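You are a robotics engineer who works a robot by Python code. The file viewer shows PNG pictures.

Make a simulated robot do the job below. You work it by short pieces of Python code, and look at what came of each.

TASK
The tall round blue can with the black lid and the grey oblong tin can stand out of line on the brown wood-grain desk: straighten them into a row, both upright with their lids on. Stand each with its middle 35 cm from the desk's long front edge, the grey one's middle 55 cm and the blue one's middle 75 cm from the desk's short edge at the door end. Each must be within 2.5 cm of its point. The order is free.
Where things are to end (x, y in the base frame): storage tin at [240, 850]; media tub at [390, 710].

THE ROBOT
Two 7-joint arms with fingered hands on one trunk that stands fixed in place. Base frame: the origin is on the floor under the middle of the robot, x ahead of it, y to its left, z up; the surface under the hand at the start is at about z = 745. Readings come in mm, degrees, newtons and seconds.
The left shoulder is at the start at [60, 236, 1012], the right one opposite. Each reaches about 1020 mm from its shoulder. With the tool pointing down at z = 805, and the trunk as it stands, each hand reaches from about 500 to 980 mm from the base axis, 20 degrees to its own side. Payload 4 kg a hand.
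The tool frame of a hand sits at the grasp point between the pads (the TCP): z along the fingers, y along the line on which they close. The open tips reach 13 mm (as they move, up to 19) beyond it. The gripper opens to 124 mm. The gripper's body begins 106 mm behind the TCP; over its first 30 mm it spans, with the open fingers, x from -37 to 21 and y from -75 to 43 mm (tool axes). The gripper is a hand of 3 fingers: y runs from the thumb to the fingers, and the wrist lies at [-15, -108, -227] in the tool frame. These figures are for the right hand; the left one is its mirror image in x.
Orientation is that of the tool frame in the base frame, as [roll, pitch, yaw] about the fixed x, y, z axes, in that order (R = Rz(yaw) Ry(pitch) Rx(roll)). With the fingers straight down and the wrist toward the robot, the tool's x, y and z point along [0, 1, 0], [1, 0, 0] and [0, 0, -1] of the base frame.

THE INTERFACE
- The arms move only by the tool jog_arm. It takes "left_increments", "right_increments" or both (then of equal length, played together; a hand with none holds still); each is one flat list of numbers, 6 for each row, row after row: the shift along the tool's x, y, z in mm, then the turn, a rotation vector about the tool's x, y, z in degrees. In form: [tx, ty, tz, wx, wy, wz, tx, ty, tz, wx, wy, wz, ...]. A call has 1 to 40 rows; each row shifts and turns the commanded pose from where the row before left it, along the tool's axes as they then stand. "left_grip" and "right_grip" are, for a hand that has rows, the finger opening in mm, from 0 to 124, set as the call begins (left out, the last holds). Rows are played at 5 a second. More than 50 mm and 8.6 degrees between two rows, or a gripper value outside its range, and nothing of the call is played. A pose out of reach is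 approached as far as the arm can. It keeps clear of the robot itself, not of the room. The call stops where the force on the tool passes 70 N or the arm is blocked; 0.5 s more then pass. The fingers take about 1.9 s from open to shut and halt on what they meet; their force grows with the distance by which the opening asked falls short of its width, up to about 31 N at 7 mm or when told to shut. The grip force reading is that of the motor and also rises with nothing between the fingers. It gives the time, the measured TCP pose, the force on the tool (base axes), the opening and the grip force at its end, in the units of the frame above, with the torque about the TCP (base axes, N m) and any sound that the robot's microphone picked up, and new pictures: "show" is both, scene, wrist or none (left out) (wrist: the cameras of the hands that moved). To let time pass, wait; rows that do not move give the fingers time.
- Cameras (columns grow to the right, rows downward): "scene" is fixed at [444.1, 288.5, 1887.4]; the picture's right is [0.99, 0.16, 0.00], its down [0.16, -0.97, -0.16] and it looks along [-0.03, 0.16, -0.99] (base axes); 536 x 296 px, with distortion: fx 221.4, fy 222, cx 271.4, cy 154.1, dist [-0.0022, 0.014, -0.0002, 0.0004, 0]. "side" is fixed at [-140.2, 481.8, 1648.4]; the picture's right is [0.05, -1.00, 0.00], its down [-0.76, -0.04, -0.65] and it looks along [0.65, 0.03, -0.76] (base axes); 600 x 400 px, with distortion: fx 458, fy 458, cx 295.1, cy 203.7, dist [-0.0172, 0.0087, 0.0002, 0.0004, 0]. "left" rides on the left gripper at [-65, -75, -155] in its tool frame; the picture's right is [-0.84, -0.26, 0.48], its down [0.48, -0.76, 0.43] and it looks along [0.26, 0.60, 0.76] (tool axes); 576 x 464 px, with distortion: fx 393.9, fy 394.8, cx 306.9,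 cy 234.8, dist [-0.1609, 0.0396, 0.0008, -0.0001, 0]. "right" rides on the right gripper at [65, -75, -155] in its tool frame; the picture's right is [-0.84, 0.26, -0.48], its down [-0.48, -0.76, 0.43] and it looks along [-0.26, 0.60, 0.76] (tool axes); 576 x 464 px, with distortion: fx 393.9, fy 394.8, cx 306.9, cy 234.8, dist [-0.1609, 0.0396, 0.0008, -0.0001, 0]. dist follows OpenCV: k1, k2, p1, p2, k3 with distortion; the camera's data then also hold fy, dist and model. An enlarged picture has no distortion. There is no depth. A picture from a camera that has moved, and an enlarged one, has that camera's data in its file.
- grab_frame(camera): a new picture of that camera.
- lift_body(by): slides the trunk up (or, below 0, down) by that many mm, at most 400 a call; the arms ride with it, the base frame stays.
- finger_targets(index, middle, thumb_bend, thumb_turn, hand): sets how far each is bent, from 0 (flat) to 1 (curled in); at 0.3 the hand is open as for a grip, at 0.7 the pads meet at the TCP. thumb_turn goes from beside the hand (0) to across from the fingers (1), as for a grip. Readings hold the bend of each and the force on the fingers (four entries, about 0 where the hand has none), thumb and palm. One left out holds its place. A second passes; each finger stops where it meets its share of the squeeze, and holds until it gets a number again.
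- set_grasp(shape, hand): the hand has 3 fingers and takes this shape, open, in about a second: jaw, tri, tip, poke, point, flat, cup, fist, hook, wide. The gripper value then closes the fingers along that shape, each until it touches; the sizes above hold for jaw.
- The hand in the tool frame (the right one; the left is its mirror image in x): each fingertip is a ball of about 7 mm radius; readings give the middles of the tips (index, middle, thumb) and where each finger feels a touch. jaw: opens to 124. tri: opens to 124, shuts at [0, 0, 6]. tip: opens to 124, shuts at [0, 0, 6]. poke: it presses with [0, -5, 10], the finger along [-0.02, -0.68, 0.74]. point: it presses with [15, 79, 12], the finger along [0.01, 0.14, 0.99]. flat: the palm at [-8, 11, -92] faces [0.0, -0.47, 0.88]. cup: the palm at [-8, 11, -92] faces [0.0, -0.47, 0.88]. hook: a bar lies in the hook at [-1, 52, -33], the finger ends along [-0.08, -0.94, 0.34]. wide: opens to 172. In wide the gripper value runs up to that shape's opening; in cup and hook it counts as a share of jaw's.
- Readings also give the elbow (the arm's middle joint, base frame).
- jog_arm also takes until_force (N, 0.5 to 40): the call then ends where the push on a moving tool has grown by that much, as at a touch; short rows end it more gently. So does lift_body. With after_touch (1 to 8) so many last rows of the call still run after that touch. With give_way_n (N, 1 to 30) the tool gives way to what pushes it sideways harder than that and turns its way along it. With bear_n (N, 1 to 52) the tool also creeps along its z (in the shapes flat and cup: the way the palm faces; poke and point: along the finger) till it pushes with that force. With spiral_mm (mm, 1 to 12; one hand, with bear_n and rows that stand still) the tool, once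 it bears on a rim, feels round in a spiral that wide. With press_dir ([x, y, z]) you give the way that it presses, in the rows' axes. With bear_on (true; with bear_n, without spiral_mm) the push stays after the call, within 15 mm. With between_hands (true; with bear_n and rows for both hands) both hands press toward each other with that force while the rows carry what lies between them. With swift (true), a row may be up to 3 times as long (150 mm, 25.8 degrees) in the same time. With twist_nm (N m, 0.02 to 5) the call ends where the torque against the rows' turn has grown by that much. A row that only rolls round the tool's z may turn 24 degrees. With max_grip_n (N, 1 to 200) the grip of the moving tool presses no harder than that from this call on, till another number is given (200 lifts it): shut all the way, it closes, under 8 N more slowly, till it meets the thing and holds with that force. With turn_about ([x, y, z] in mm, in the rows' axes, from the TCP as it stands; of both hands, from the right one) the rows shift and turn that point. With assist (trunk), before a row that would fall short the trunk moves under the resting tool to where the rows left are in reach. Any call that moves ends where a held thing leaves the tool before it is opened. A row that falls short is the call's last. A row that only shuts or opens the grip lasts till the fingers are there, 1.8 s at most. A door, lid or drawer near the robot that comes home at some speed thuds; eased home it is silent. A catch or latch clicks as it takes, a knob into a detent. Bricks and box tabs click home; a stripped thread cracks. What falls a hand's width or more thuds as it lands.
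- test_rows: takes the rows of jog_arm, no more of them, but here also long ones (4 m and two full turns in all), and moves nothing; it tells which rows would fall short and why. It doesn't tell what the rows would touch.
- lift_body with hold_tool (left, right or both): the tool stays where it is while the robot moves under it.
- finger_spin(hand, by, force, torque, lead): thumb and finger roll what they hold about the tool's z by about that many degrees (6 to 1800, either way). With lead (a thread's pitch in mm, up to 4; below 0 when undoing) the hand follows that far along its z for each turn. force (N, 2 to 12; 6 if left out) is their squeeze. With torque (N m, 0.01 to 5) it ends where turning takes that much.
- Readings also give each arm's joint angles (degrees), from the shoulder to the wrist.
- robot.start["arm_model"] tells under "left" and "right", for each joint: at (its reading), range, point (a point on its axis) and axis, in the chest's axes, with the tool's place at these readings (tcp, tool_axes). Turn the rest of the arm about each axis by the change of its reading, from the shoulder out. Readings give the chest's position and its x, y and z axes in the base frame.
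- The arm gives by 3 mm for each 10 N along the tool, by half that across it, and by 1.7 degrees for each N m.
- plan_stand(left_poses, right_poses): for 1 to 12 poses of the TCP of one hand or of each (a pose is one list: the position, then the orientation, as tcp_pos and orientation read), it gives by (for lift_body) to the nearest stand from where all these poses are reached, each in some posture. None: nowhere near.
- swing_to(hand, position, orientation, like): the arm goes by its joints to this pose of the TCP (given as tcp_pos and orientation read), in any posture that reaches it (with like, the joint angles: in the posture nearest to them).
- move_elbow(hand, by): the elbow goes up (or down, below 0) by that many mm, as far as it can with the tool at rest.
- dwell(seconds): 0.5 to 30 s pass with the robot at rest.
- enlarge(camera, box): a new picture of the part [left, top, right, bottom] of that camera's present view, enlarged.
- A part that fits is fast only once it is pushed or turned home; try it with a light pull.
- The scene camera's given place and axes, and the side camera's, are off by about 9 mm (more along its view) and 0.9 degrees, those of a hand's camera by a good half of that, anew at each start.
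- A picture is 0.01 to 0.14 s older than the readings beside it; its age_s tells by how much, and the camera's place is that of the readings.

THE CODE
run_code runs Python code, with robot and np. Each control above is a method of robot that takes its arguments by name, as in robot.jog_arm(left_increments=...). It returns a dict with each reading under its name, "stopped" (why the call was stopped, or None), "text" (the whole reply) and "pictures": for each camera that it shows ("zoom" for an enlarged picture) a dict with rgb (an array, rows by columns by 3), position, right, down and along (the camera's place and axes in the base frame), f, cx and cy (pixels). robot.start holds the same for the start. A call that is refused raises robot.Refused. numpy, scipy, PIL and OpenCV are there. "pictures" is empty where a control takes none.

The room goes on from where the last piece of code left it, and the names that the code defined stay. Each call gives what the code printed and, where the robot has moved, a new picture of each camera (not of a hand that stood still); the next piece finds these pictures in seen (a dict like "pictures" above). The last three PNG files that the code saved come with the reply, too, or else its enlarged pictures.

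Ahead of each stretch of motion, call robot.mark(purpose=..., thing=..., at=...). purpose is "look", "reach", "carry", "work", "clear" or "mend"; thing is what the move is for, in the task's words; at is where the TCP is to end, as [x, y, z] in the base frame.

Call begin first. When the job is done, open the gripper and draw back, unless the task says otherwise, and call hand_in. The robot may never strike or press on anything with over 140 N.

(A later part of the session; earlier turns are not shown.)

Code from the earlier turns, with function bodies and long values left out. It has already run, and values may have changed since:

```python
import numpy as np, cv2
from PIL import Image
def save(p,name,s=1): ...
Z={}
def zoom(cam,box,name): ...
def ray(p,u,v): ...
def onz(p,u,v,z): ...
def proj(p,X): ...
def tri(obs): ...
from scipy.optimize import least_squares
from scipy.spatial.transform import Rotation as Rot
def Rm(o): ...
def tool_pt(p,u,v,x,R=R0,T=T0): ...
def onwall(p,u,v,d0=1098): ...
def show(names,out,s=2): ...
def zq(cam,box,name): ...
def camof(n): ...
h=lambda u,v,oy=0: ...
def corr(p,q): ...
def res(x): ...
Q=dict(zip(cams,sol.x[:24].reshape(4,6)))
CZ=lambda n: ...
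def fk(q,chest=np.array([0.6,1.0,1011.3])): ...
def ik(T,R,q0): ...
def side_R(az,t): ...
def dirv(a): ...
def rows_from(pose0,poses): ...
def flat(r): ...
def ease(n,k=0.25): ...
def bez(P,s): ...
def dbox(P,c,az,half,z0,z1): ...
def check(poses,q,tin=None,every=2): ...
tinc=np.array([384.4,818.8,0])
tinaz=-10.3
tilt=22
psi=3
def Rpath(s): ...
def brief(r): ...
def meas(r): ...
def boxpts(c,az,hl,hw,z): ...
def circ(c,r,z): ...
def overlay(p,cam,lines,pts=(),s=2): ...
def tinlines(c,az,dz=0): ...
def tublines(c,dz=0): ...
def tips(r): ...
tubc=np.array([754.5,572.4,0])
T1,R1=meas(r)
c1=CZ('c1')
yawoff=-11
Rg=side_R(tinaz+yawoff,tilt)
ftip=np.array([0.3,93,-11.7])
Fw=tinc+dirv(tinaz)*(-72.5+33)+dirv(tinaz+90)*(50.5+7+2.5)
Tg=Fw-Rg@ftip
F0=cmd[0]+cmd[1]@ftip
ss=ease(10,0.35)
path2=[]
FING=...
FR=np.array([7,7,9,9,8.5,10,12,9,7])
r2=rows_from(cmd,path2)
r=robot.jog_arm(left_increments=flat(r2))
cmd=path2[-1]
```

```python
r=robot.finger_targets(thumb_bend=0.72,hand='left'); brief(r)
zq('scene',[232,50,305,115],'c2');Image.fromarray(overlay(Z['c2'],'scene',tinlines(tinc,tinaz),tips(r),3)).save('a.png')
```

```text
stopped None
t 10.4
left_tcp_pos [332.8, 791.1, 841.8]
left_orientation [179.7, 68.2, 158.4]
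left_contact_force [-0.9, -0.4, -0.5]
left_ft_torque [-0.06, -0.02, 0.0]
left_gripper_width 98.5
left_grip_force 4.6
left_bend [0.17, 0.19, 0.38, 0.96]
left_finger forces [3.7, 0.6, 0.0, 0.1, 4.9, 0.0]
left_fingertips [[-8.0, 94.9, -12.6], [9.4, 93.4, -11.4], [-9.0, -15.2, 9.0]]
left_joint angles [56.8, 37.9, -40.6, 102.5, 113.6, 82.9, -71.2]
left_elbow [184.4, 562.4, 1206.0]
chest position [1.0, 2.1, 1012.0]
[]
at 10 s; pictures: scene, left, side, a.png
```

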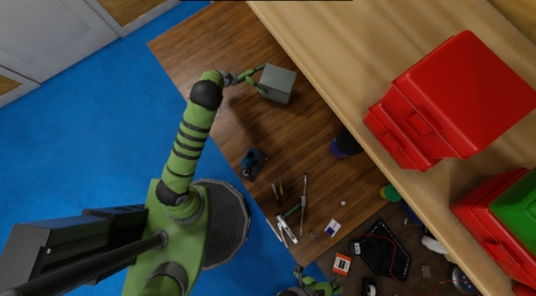

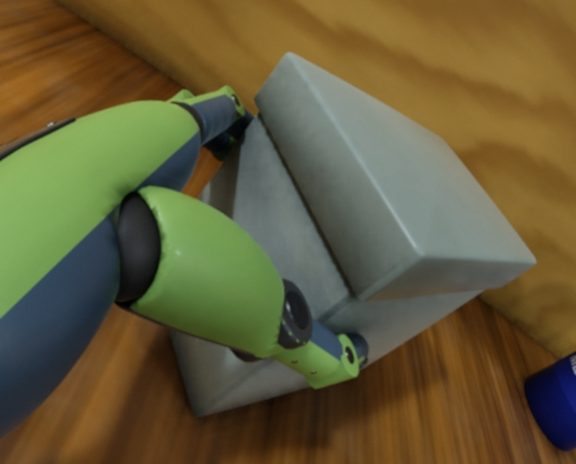

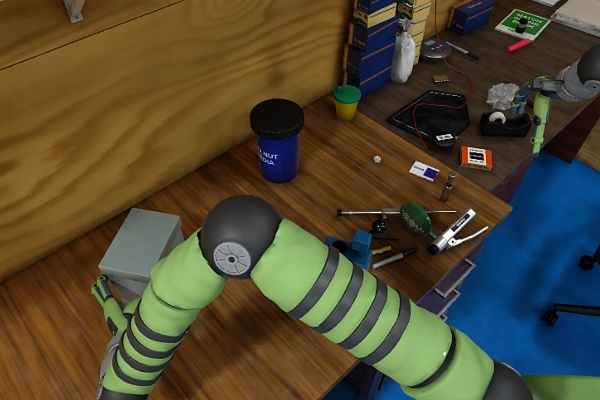

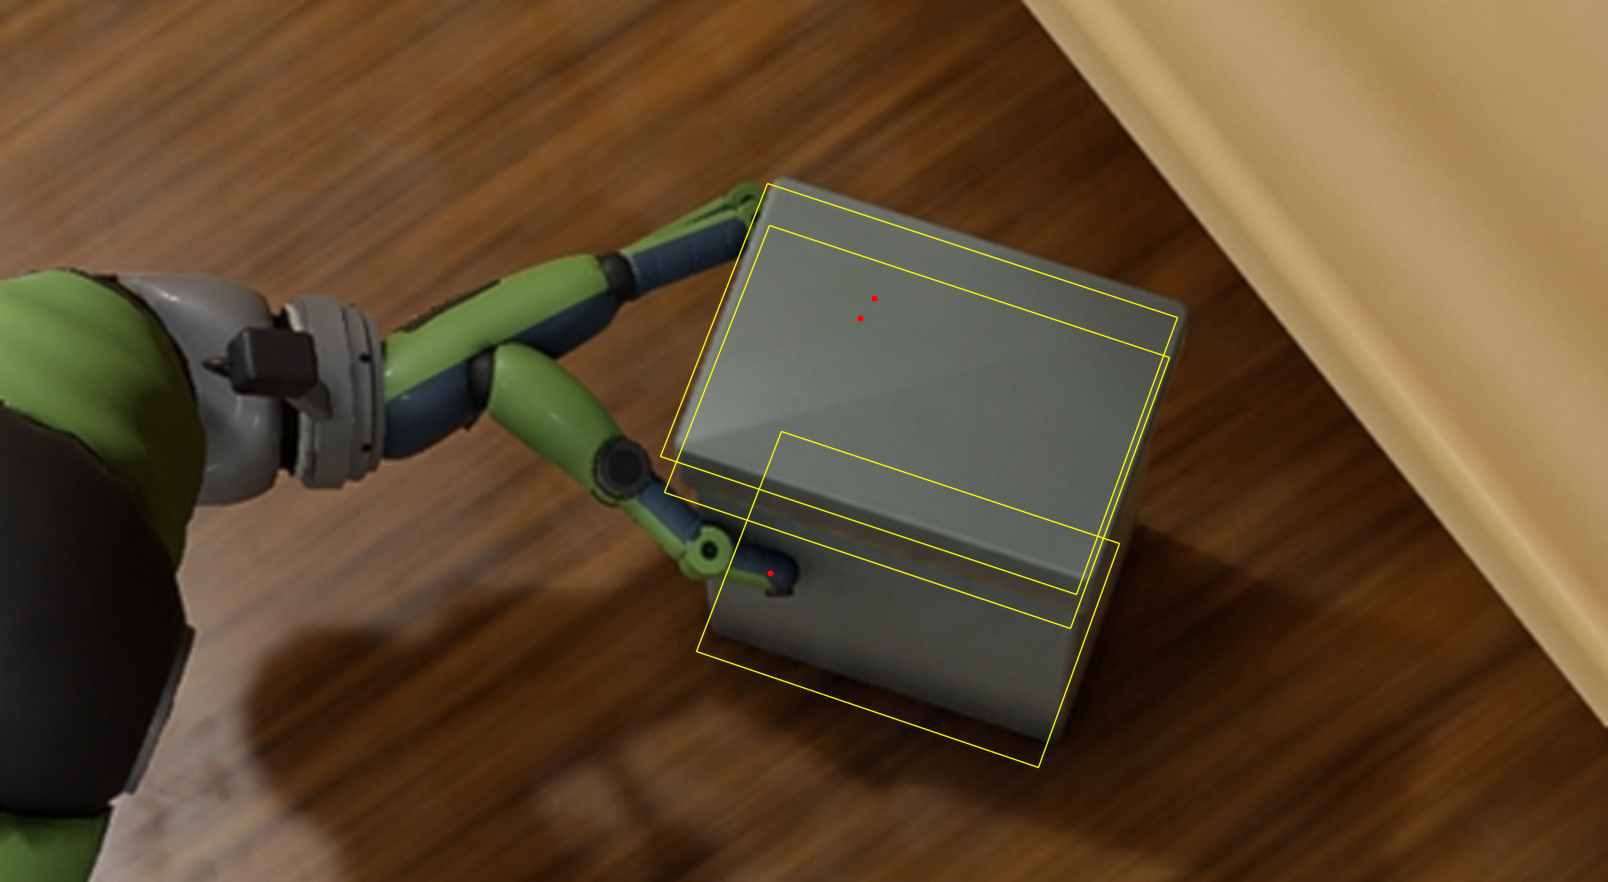

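```python
r=robot.finger_targets(index=0.33,middle=0.33,thumb_bend=0.78,hand='left'); brief(r)
zq('scene',[232,50,305,115],'c2');Image.fromarray(overlay(Z['c2'],'scene',tinlines(tinc,tinaz),tips(r),3)).save('a.png')
```

```text
stopped None
t 11.4
left_tcp_pos [332.6, 791.5, 842.0]
left_orientation [179.4, 68.2, 158.3]
left_contact_force [-1.3, 0.6, 0.5]
left_ft_torque [0.05, -0.09, 0.09]
left_gripper_width 102.6
left_grip_force 12.7
left_bend [0.16, 0.19, 0.39, 0.96]
left_finger forces [11.4, 1.4, 0.0, 0.1, 12.8, 0.1]
left_fingertips [[-9.1, 95.9, -11.3], [9.1, 92.3, -6.7], [-9.2, -19.3, 11.8]]
left_joint angles [56.8, 37.9, -40.5, 102.5, 113.8, 82.9, -71.3]
left_elbow [184.4, 562.4, 1206.0]
chest position [1.0, 2.2, 1012.0]
[]
at 11 s; pictures: scene, left, side, a.png
```

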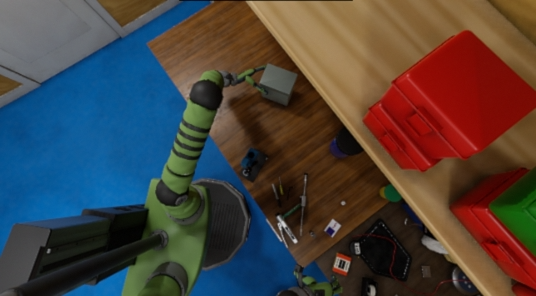

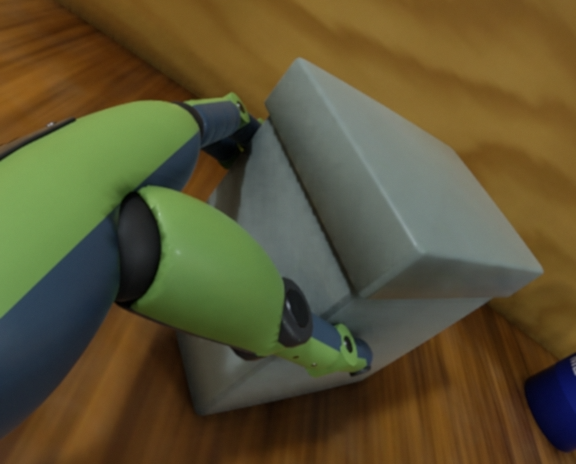

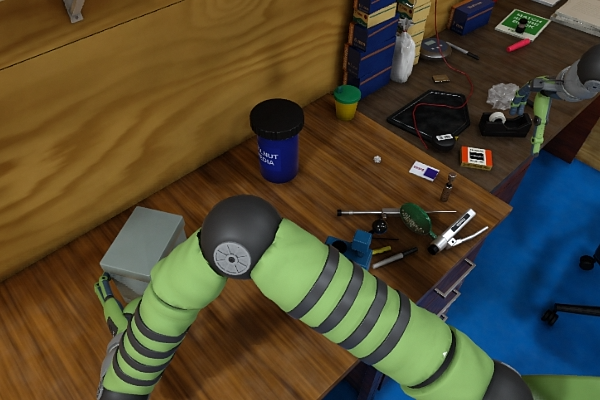

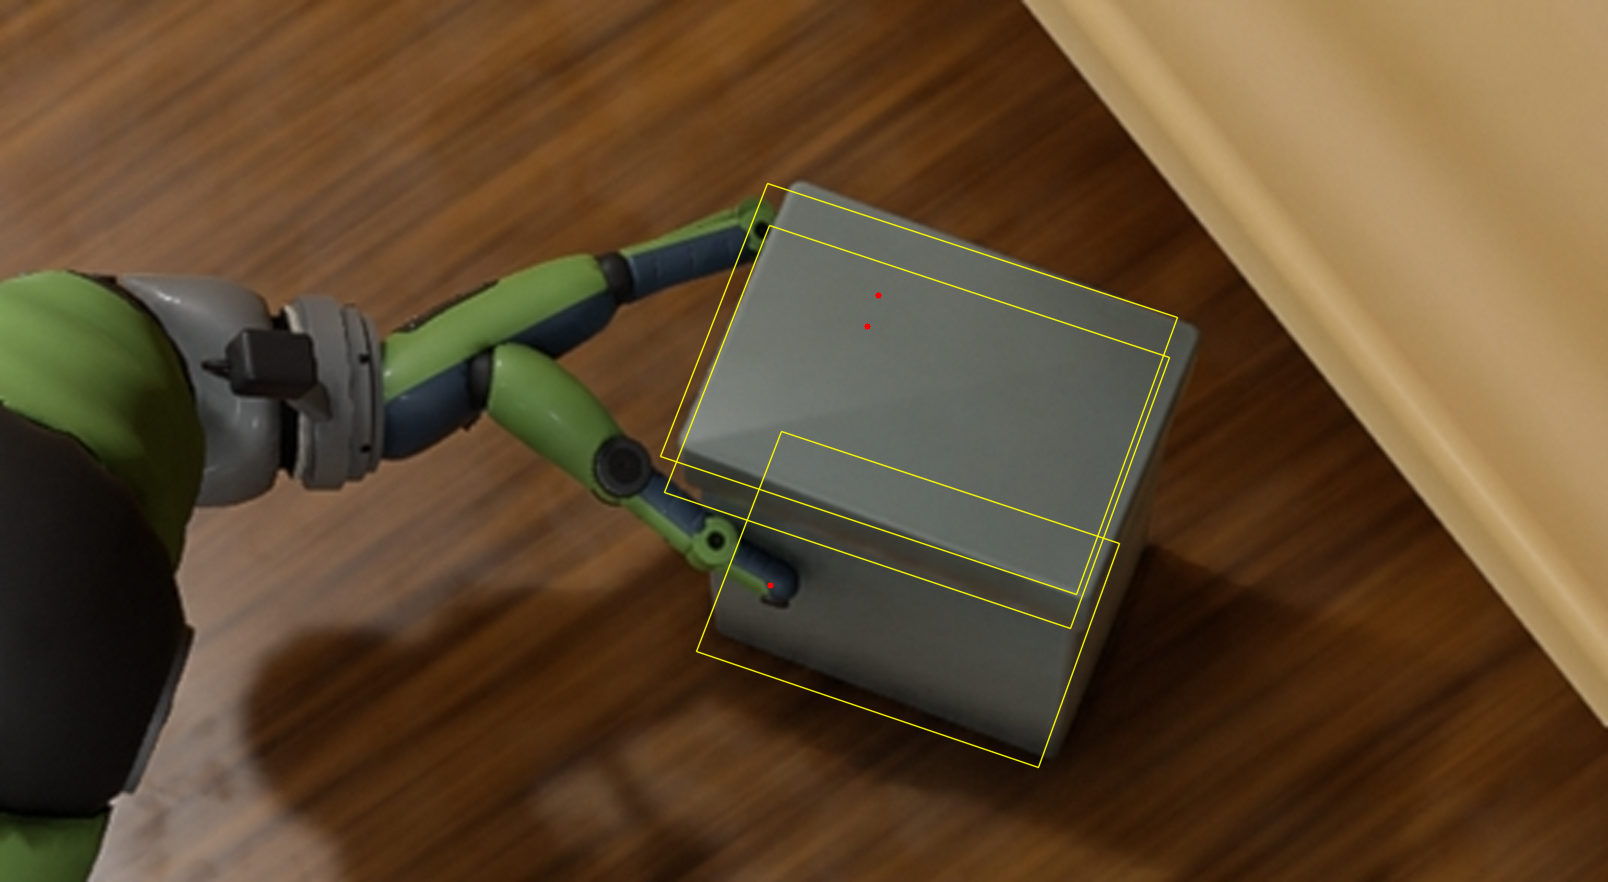

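```python
def fit_tin(p,pts,z=913):
    X=np.array([onz(p,u,v,z) for u,v in pts]);c=X.mean(0)
    d=(X[1]-X[0])+(X[2]-X[3]);return c,np.degrees(np.arctan2(d[1],d[0])),np.linalg.norm(X[1]-X[0]),np.linalg.norm(X[3]-X[0])
t3=lambda L:[((u-1)/3,(v-1)/3) for u,v in L]
tin_now=fit_tin(CZ('c2'),t3([(795,176),(1202,326),(1088,598),(675,446)]));print(tin_now)
Tm,Rmm=meas(r); tin_in_tool=Rmm.T@(tin_now[0]-Tm); print(tin_in_tool)
tin_goal=np.array([243.,852,0]); cmd_grasp=cmd
robot.mark(purpose='carry',thing='grey oblong tin can',at=[225,793,842])
path=[(cmd[0]+np.array([0,0,z]),cmd[1]) for z in (2,6,10,10,10)]
r=robot.jog_arm(left_increments=flat(rows_from(cmd,path)));cmd=path[-1];brief(r)
zq('side',[70,190,210,330],'s2');Image.fromarray(overlay(Z['s2'],'side',tinlines(tin_now[0],tin_now[1]),tips(r),2)).save('a.png')
```

```text
(array([391.27, 820.27, 913.  ]), np.float64(-12.367218511221159), np.float64(153.02282663718088), np.float64(110.06284440732405))
[-82.22  48.27  14.87]
stopped None
t 12.5
left_tcp_pos [333.2, 794.0, 851.1]
left_orientation [179.7, 68.1, 158.5]
left_contact_force [1.0, 0.3, -2.1]
left_ft_torque [-0.04, -0.01, 0.0]
left_gripper_width 101.3
left_grip_force 10.5
left_bend [0.16, 0.19, 0.1, 0.96]
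left_finger forces [8.8, 1.3, 0.0, 0.0, 10.2, 0.0]
left_fingertips [[-8.2, 95.8, -10.2], [9.3, 94.1, -6.5], [-8.7, -17.9, 11.0]]
left_joint angles [55.7, 37.3, -41.9, 102.5, 113.4, 83.0, -70.2]
left_elbow [185.4, 559.0, 1213.9]
chest position [1.1, 2.2, 1012.4]
["left joints allow a turn about the tool's z of: [160.0, -160.0]"]
at 13 s; pictures: scene, left, side, a.png
```

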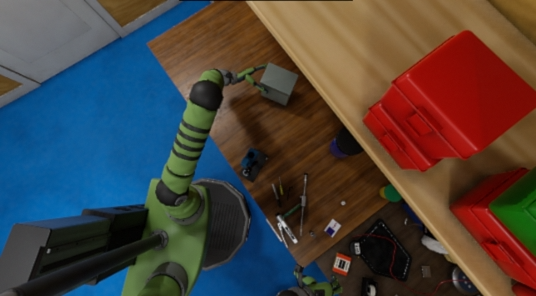

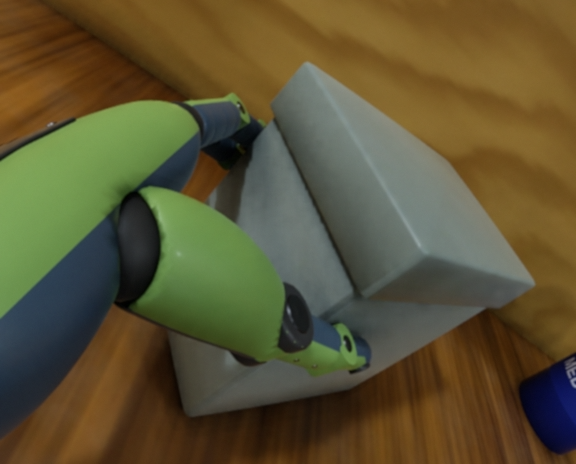

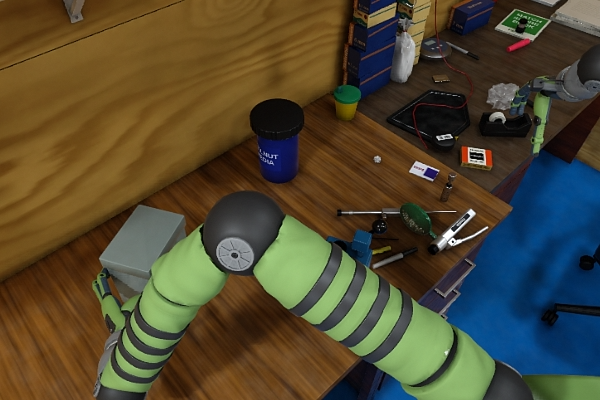

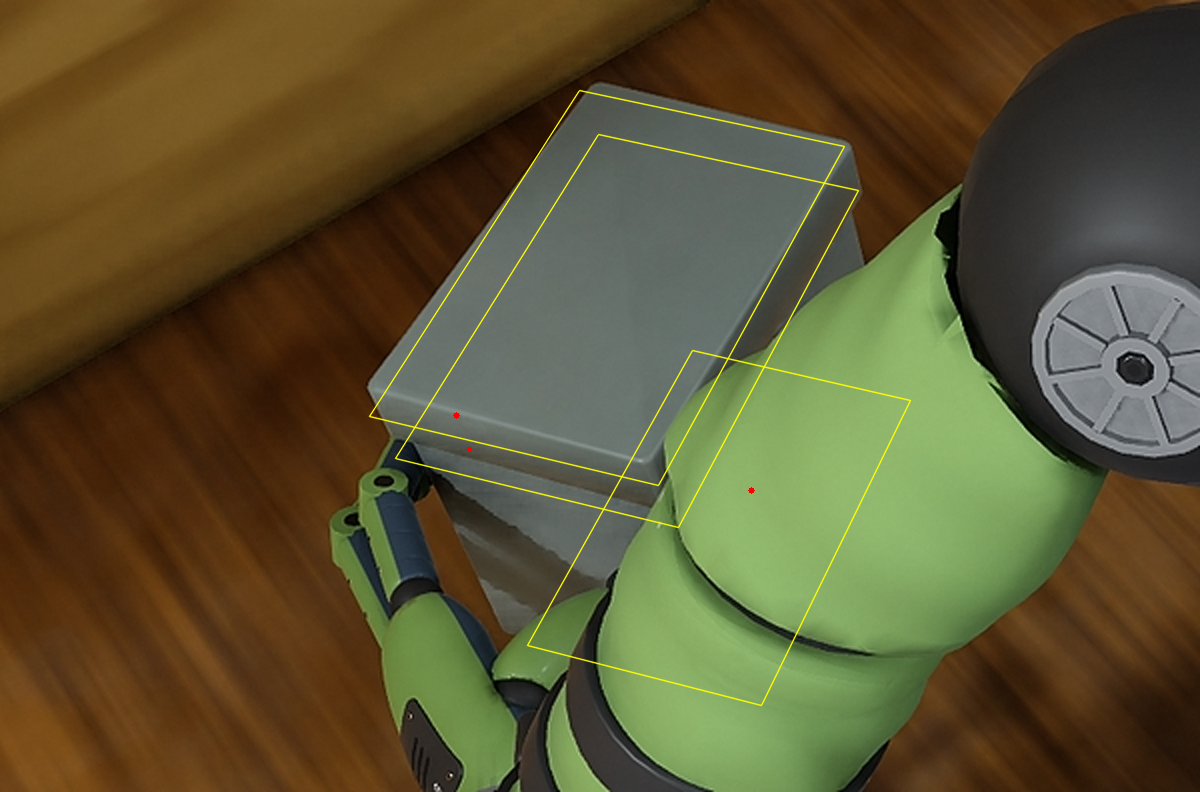

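```python
def Rz(a): return Rot.from_euler('z',a,degrees=True).as_matrix()
c0=np.r_[tin_now[0][:2],0]+np.array([0.6,1.5,0]); daz=45-tin_now[1]
ss=ease(15,0.3)
path=[((c0+(tin_goal-c0)*s)+Rz(daz*s)@(cmd[0]-c0)-np.array([0,0,3*s]),Rz(daz*s)@cmd[1]) for s in ss]
q=check(path,np.array(r['left_joint angles']),None,4)
rows=rows_from(cmd,path)
print(robot.test_rows(left_increments=flat(rows))['text'])
robot.mark(purpose='carry',thing='grey oblong tin can',at=[round(float(path[-1][0][0])),round(float(path[-1][0][1])),840])
r=robot.jog_arm(left_increments=flat(rows));cmd=path[-1];brief(r)
zq('scene',[200,40,280,115],'c2');Image.fromarray(overlay(Z['c2'],'scene',tinlines(tin_goal,45),tips(r),3)).save('a.png')
zq('side',[10,240,190,400],'s2');Image.fromarray(overlay(Z['s2'],'side',tinlines(tin_goal,45),tips(r),2)).save('b.png')
```

```text
0 [331. 794. 849.] [ 56.  37. -42. 103. 114.  82. -70.] err 0.0 elbow [ 187.  557. 1212.] wrist [ 91. 768. 920.] press 174 tin 0
4 [300. 787. 848.] [ 54.  33. -43. 116. 127.  78. -77.] err 0.0 elbow [ 179.  540. 1241.] wrist [ 76. 698. 919.] press 188 tin 0
8 [267. 784. 847.] [ 50.  29. -42. 129. 147.  75. -84.] err 0.0 elbow [ 179.  521. 1265.] wrist [ 85. 625. 918.] press 170 tin 0
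12 [239. 786. 846.] [ 54.  24. -34. 135. 164.  71. -91.] err 13.1 elbow [ 156.  514. 1282.] wrist [ 99. 589. 920.] press 173 tin 0
14 [234. 787. 846.] [ 35.  31. -56. 135. 164.  71. -77.] err 21.5 elbow [ 224.  495. 1268.] wrist [ 98. 590. 929.] press 133 tin 0
left hand would fall short: row 13 (row 13: joint 5 at its end (1 is at the shoulder); short by 4.0 mm and 4.0 degrees; another posture of the arm reaches the last pose; with assist the robot looks for a place from which the rows are in reach)
left fingertips at the last pose, as now bent (base frame): [[173.0, 860.0, 859.0], [173.0, 856.0, 842.0], [256.0, 780.0, 852.0]]
stopped None
t 15.7
left_tcp_pos [244.6, 783.7, 850.0]
left_orientation [-179.7, 68.2, -151.6]
left_contact_force [0.3, 0.6, -2.2]
left_ft_torque [0.0, -0.03, -0.01]
left_gripper_width 100.9
left_grip_force 9.0
left_bend [0.17, 0.19, 0.13, 0.96]
left_finger forces [8.0, 1.3, 0.1, 0.0, 9.3, 0.0]
left_fingertips [[-8.3, 94.7, -9.9], [9.3, 94.1, -6.5], [-8.7, -17.9, 11.0]]
left_joint angles [57.1, 23.0, -29.0, 135.5, 163.8, 71.1, -93.9]
left_elbow [144.0, 514.1, 1285.6]
chest position [1.5, 1.9, 1011.8]
['left hand out of reach, approached as far as the arm can: row 13 (row 13: joint 5 at its end (1 is at the shoulder); short by 5.0 mm and 4.0 degrees)', "left joints allow a turn about the tool's z of: [100.0, -50.0]"]
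at 16 s; pictures: scene, left, side, a.png, b.png
```

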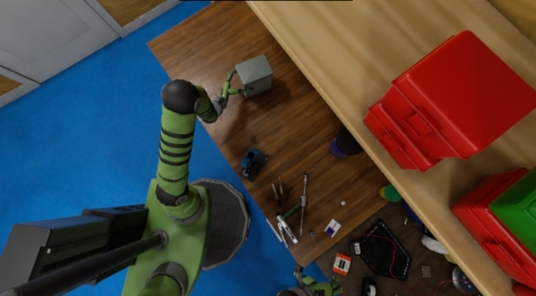

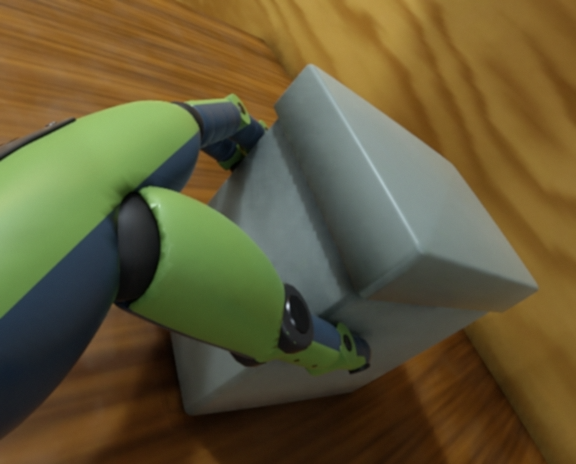

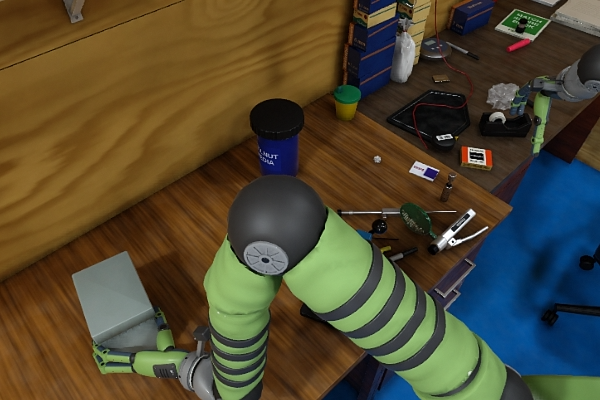

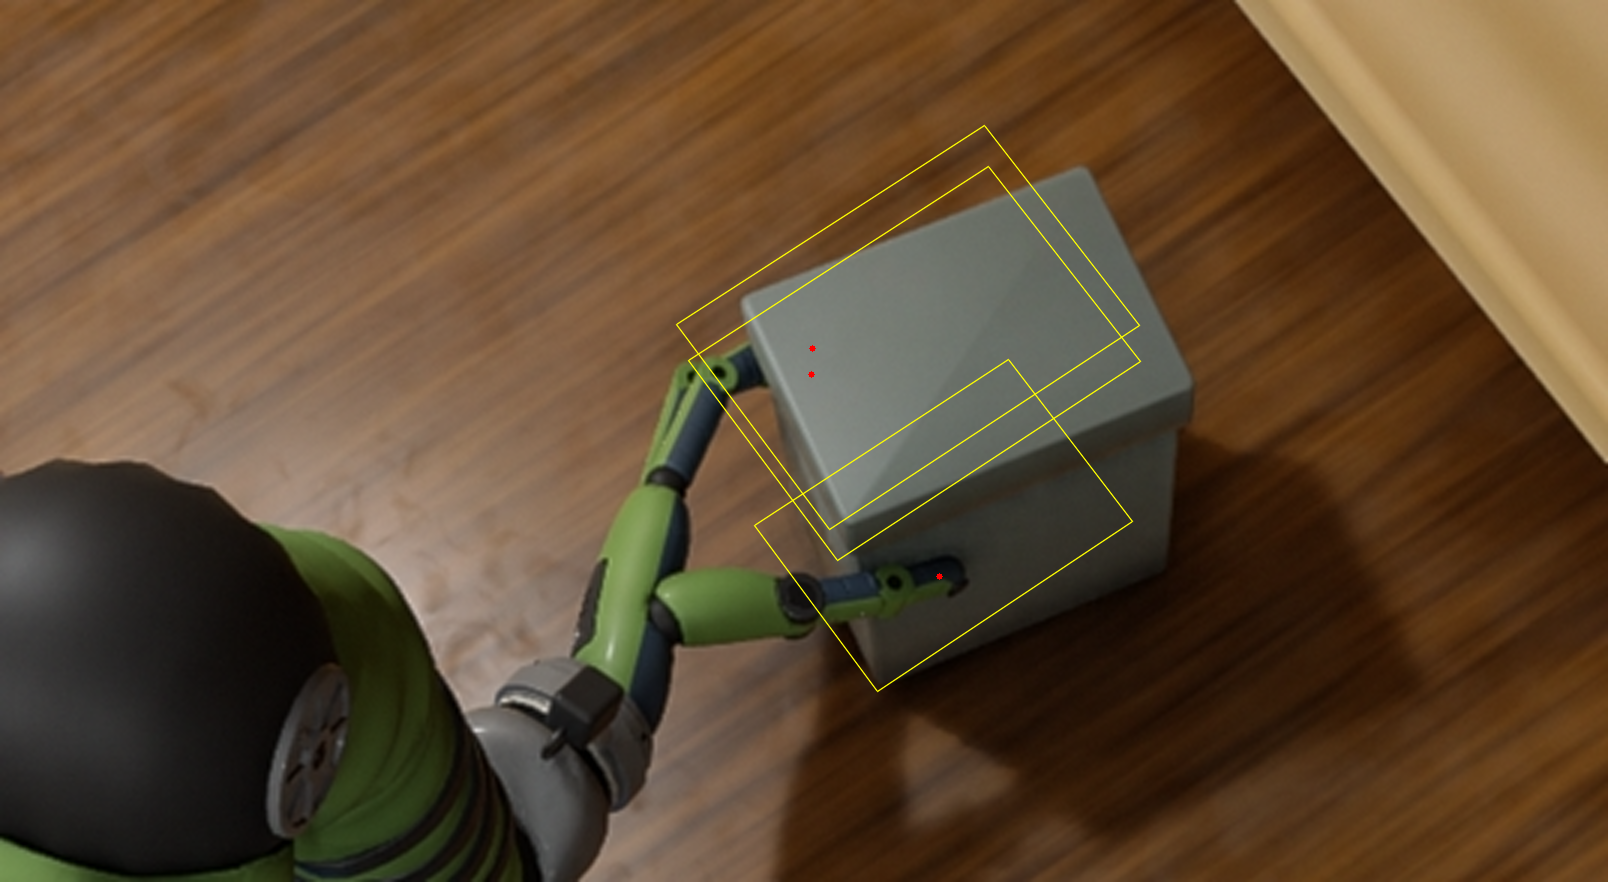

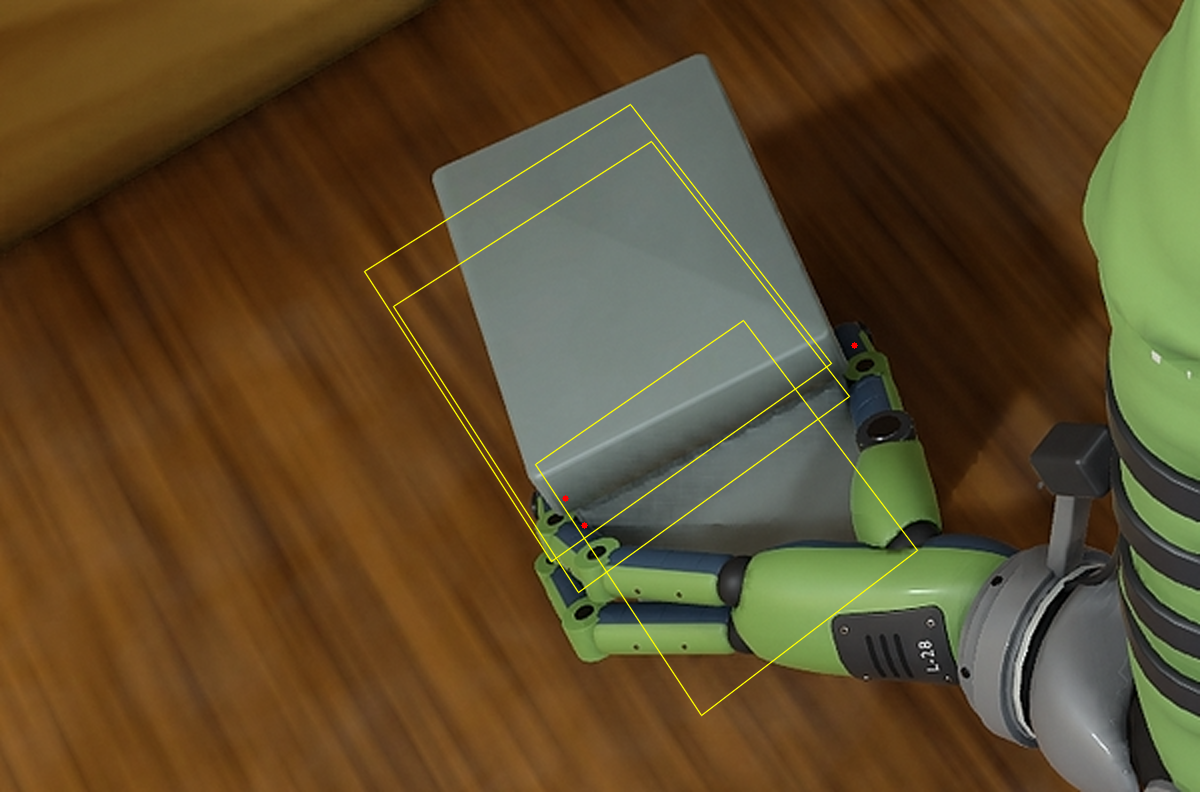

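```python
cs,ss_=CZ('c2'),CZ('s2')
cor=[]
for a,b in [((740,298),(535,477)),((1087,165),(431,174)),((1195,382),(705,51)),((848,522),(829,333))]:
    X,e=tri([(cs,*t3([a])[0]),(ss_,*h(*b))]);print(X,e);cor.append(X)
cor=np.array(cor);d=(cor[1]-cor[0])+(cor[2]-cor[3]);az_now=np.degrees(np.arctan2(d[1],d[0]));pit=np.degrees(np.arctan2(-d[2],np.hypot(*d[:2])))
nrm=np.cross(d,(cor[0]-cor[3])+(cor[1]-cor[2]));nrm/=np.linalg.norm(nrm)
print(cor.mean(0),az_now,pit,nrm)
Tm,Rmm=meas(r);qn=np.array(r['left_joint angles'])
def ikfree(T,R,q0,j3=None,dz=0):
    def f(q):
        t,r_,_=fk(q,np.array([1,2,1012+dz]));return np.r_[t-T,200*Rot.from_matrix(r_@R.T).as_rotvec(),0.02*(q-q0),0 if j3 is None else 3*(q[2]-j3)]
    s=least_squares(f,q0);return s.x
pinch=tips(r)[[0,2]].mean(0);print('pinch',pinch)
c_lev=pinch+dirv(az_now)*((cor.mean(0)-pinch)@(d/np.linalg.norm(d)))+dirv(az_now+90)*((cor.mean(0)-pinch)@dirv(az_now+90));c_lev[2]=0;print('centre when level',c_lev)
for da in (0,6,12):
    T=tin_goal+Rz(da)@(Tm-c_lev)-[0,0,8];R=Rz(da)@Rmm
    print(da,T,[(j3,ikfree(T,R,qn,j3)[4].round(0)) for j3 in(-70,-50,-30,-10,10,30)],[(dz,ikfree(T,R,qn,-30,dz)[[3,4,5]].round(0)) for dz in(-150,100,200)])
for az in (0,10,20,30):
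    print('tub goal',az,ikfree(np.array([385,711,865]),side_R(az,22),qn,-30).round(0))
for az in (-20,-10,0,10):
    print('tub',az,ikfree(np.array([754,572,865]),side_R(az,22),qn,-30).round(0))
```

```text
[176.4 847.9 921.7] [np.float64(0.4), np.float64(0.4)]
[302.4 936.2 909.9] [np.float64(0.4), np.float64(0.4)]
[361.8 845.  913.5] [np.float64(0.5), np.float64(0.5)]
[236.3 760.5 919.7] [np.float64(0.0), np.float64(0.0)]
[269.22 847.4  916.2 ] 34.4920831378002 3.3758964984817292 [0.04 0.04 1.  ]
pinch [229.73 819.31 857.61]
centre when level [266.31 845.4    0.  ]
0 [221.29 790.3  842.  ] [(-70, np.float64(165.0)), (-50, np.float64(161.0)), (-30, np.float64(161.0)), (-10, np.float64(160.0)), (10, np.float64(160.0)), (30, np.float64(161.0))] [(-150, array([136., 156.,  47.])), (100, array([128., 166.,  84.])), (200, array([117., 173.,  89.]))]
6 [227.86 788.37 842.  ] [(-70, np.float64(173.0)), (-50, np.float64(172.0)), (-30, np.float64(171.0)), (-10, np.float64(171.0)), (10, np.float64(171.0)), (30, np.float64(172.0))] [(-150, array([138., 172.,  47.])), (100, array([130., 176.,  83.])), (200, array([119., 182.,  87.]))]
12 [234.59 787.14 842.  ] [(-70, np.float64(181.0)), (-50, np.float64(182.0)), (-30, np.float64(183.0)), (-10, np.float64(183.0)), (10, np.float64(183.0)), (30, np.float64(183.0))] [(-150, array([139., 188.,  49.])), (100, array([131., 186.,  81.])), (200, array([120., 192.,  85.]))]
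tub goal 0 [ 47.  23. -30. 131. 144.  68. -93.]
tub goal 10 [ 42.  22. -30. 136. 160.  68. -98.]
tub goal 20 [  36.   23.  -30.  138.  177.   69. -102.]
tub goal 30 [  29.   24.  -30.  139.  194.   69. -104.]
tub -20 [ 13.  42. -30. 100. 159.  45. -90.]
tub -10 [   9.   43.  -30.  103.  178.   45. -100.]
tub 0 [   4.   44.  -30.  104.  198.   46. -110.]
tub 10 [   0.   46.  -30.  103.  217.   47. -119.]
at 16 s; pictures: none, as the robot has not moved
```

```python
print(robot.test_rows(left_increments=[0]*6)['text']);print(tips(r))
cmd=(Tm,Rmm)
Tend=tin_goal+(Tm-c_lev);Tend[2]=840
path=[(bez([Tm,np.r_[Tend[:2],Tm[2]],Tend],s),Rmm) for s in ease(6,0.4)]
rows=rows_from(cmd,path);print(robot.test_rows(left_increments=flat(rows))['text'])
```

```text
every row is in reach
left fingertips at the last pose, as now bent (base frame): [[193.0, 865.0, 860.0], [192.0, 862.0, 842.0], [264.0, 775.0, 853.0]]
[[194.57 864.36 861.2 ]
 [191.88 862.21 843.6 ]
 [264.89 774.26 854.03]]
every row is in reach
left fingertips at the last pose, as now bent (base frame): [[170.0, 872.0, 849.0], [169.0, 869.0, 832.0], [241.0, 782.0, 843.0]]
at 16 s; pictures: scene, side
```

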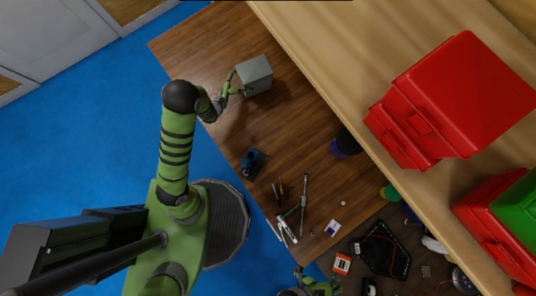

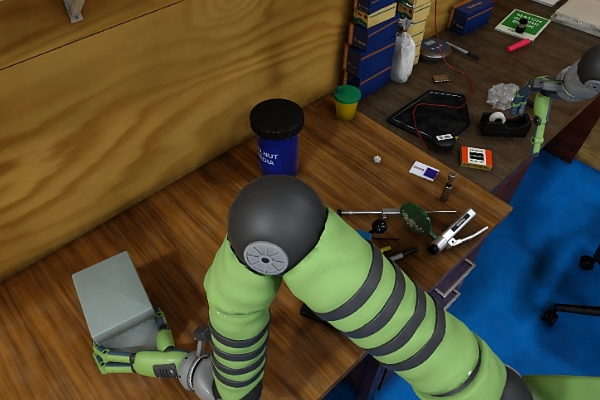

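```python
Tend[2]=841.5
path=[(bez([Tm,np.r_[Tend[:2],Tm[2]],Tend],s),Rmm) for s in ease(6,0.4)]
path+= [path[-1]]
robot.mark(purpose='carry',thing='grey oblong tin can',at=[round(float(x)) for x in Tend])
r=robot.jog_arm(left_increments=flat(rows_from(cmd,path)));cmd=path[-1];brief(r)
zq('scene',[200,40,280,115],'c2');Image.fromarray(overlay(Z['c2'],'scene',tinlines(tin_goal,az_now),tips(r),3)).save('a.png')
zq('side',[10,240,190,400],'s2');Image.fromarray(overlay(Z['s2'],'side',tinlines(tin_goal,az_now),tips(r),2)).save('b.png')
```

```text
stopped None
t 17.1
left_tcp_pos [220.3, 790.4, 842.3]
left_orientation [-179.5, 68.3, -151.4]
left_contact_force [1.1, -1.1, 0.0]
left_ft_torque [0.03, -0.08, -0.08]
left_gripper_width 100.9
left_grip_force 8.6
left_bend [0.17, 0.19, 0.13, 0.96]
left_finger forces [7.4, 1.0, 0.0, 0.0, 9.5, 0.0]
left_fingertips [[-8.3, 94.7, -9.9], [9.3, 94.1, -6.5], [-10.0, -19.7, 10.6]]
left_joint angles [60.0, 24.9, -30.3, 134.4, 160.2, 73.0, -91.4]
left_elbow [143.3, 524.5, 1273.9]
chest position [1.4, 1.8, 1011.9]
["left joints allow a turn about the tool's z of: [100.0, -50.0]"]
at 17 s; pictures: scene, left, side, a.png, b.png
```

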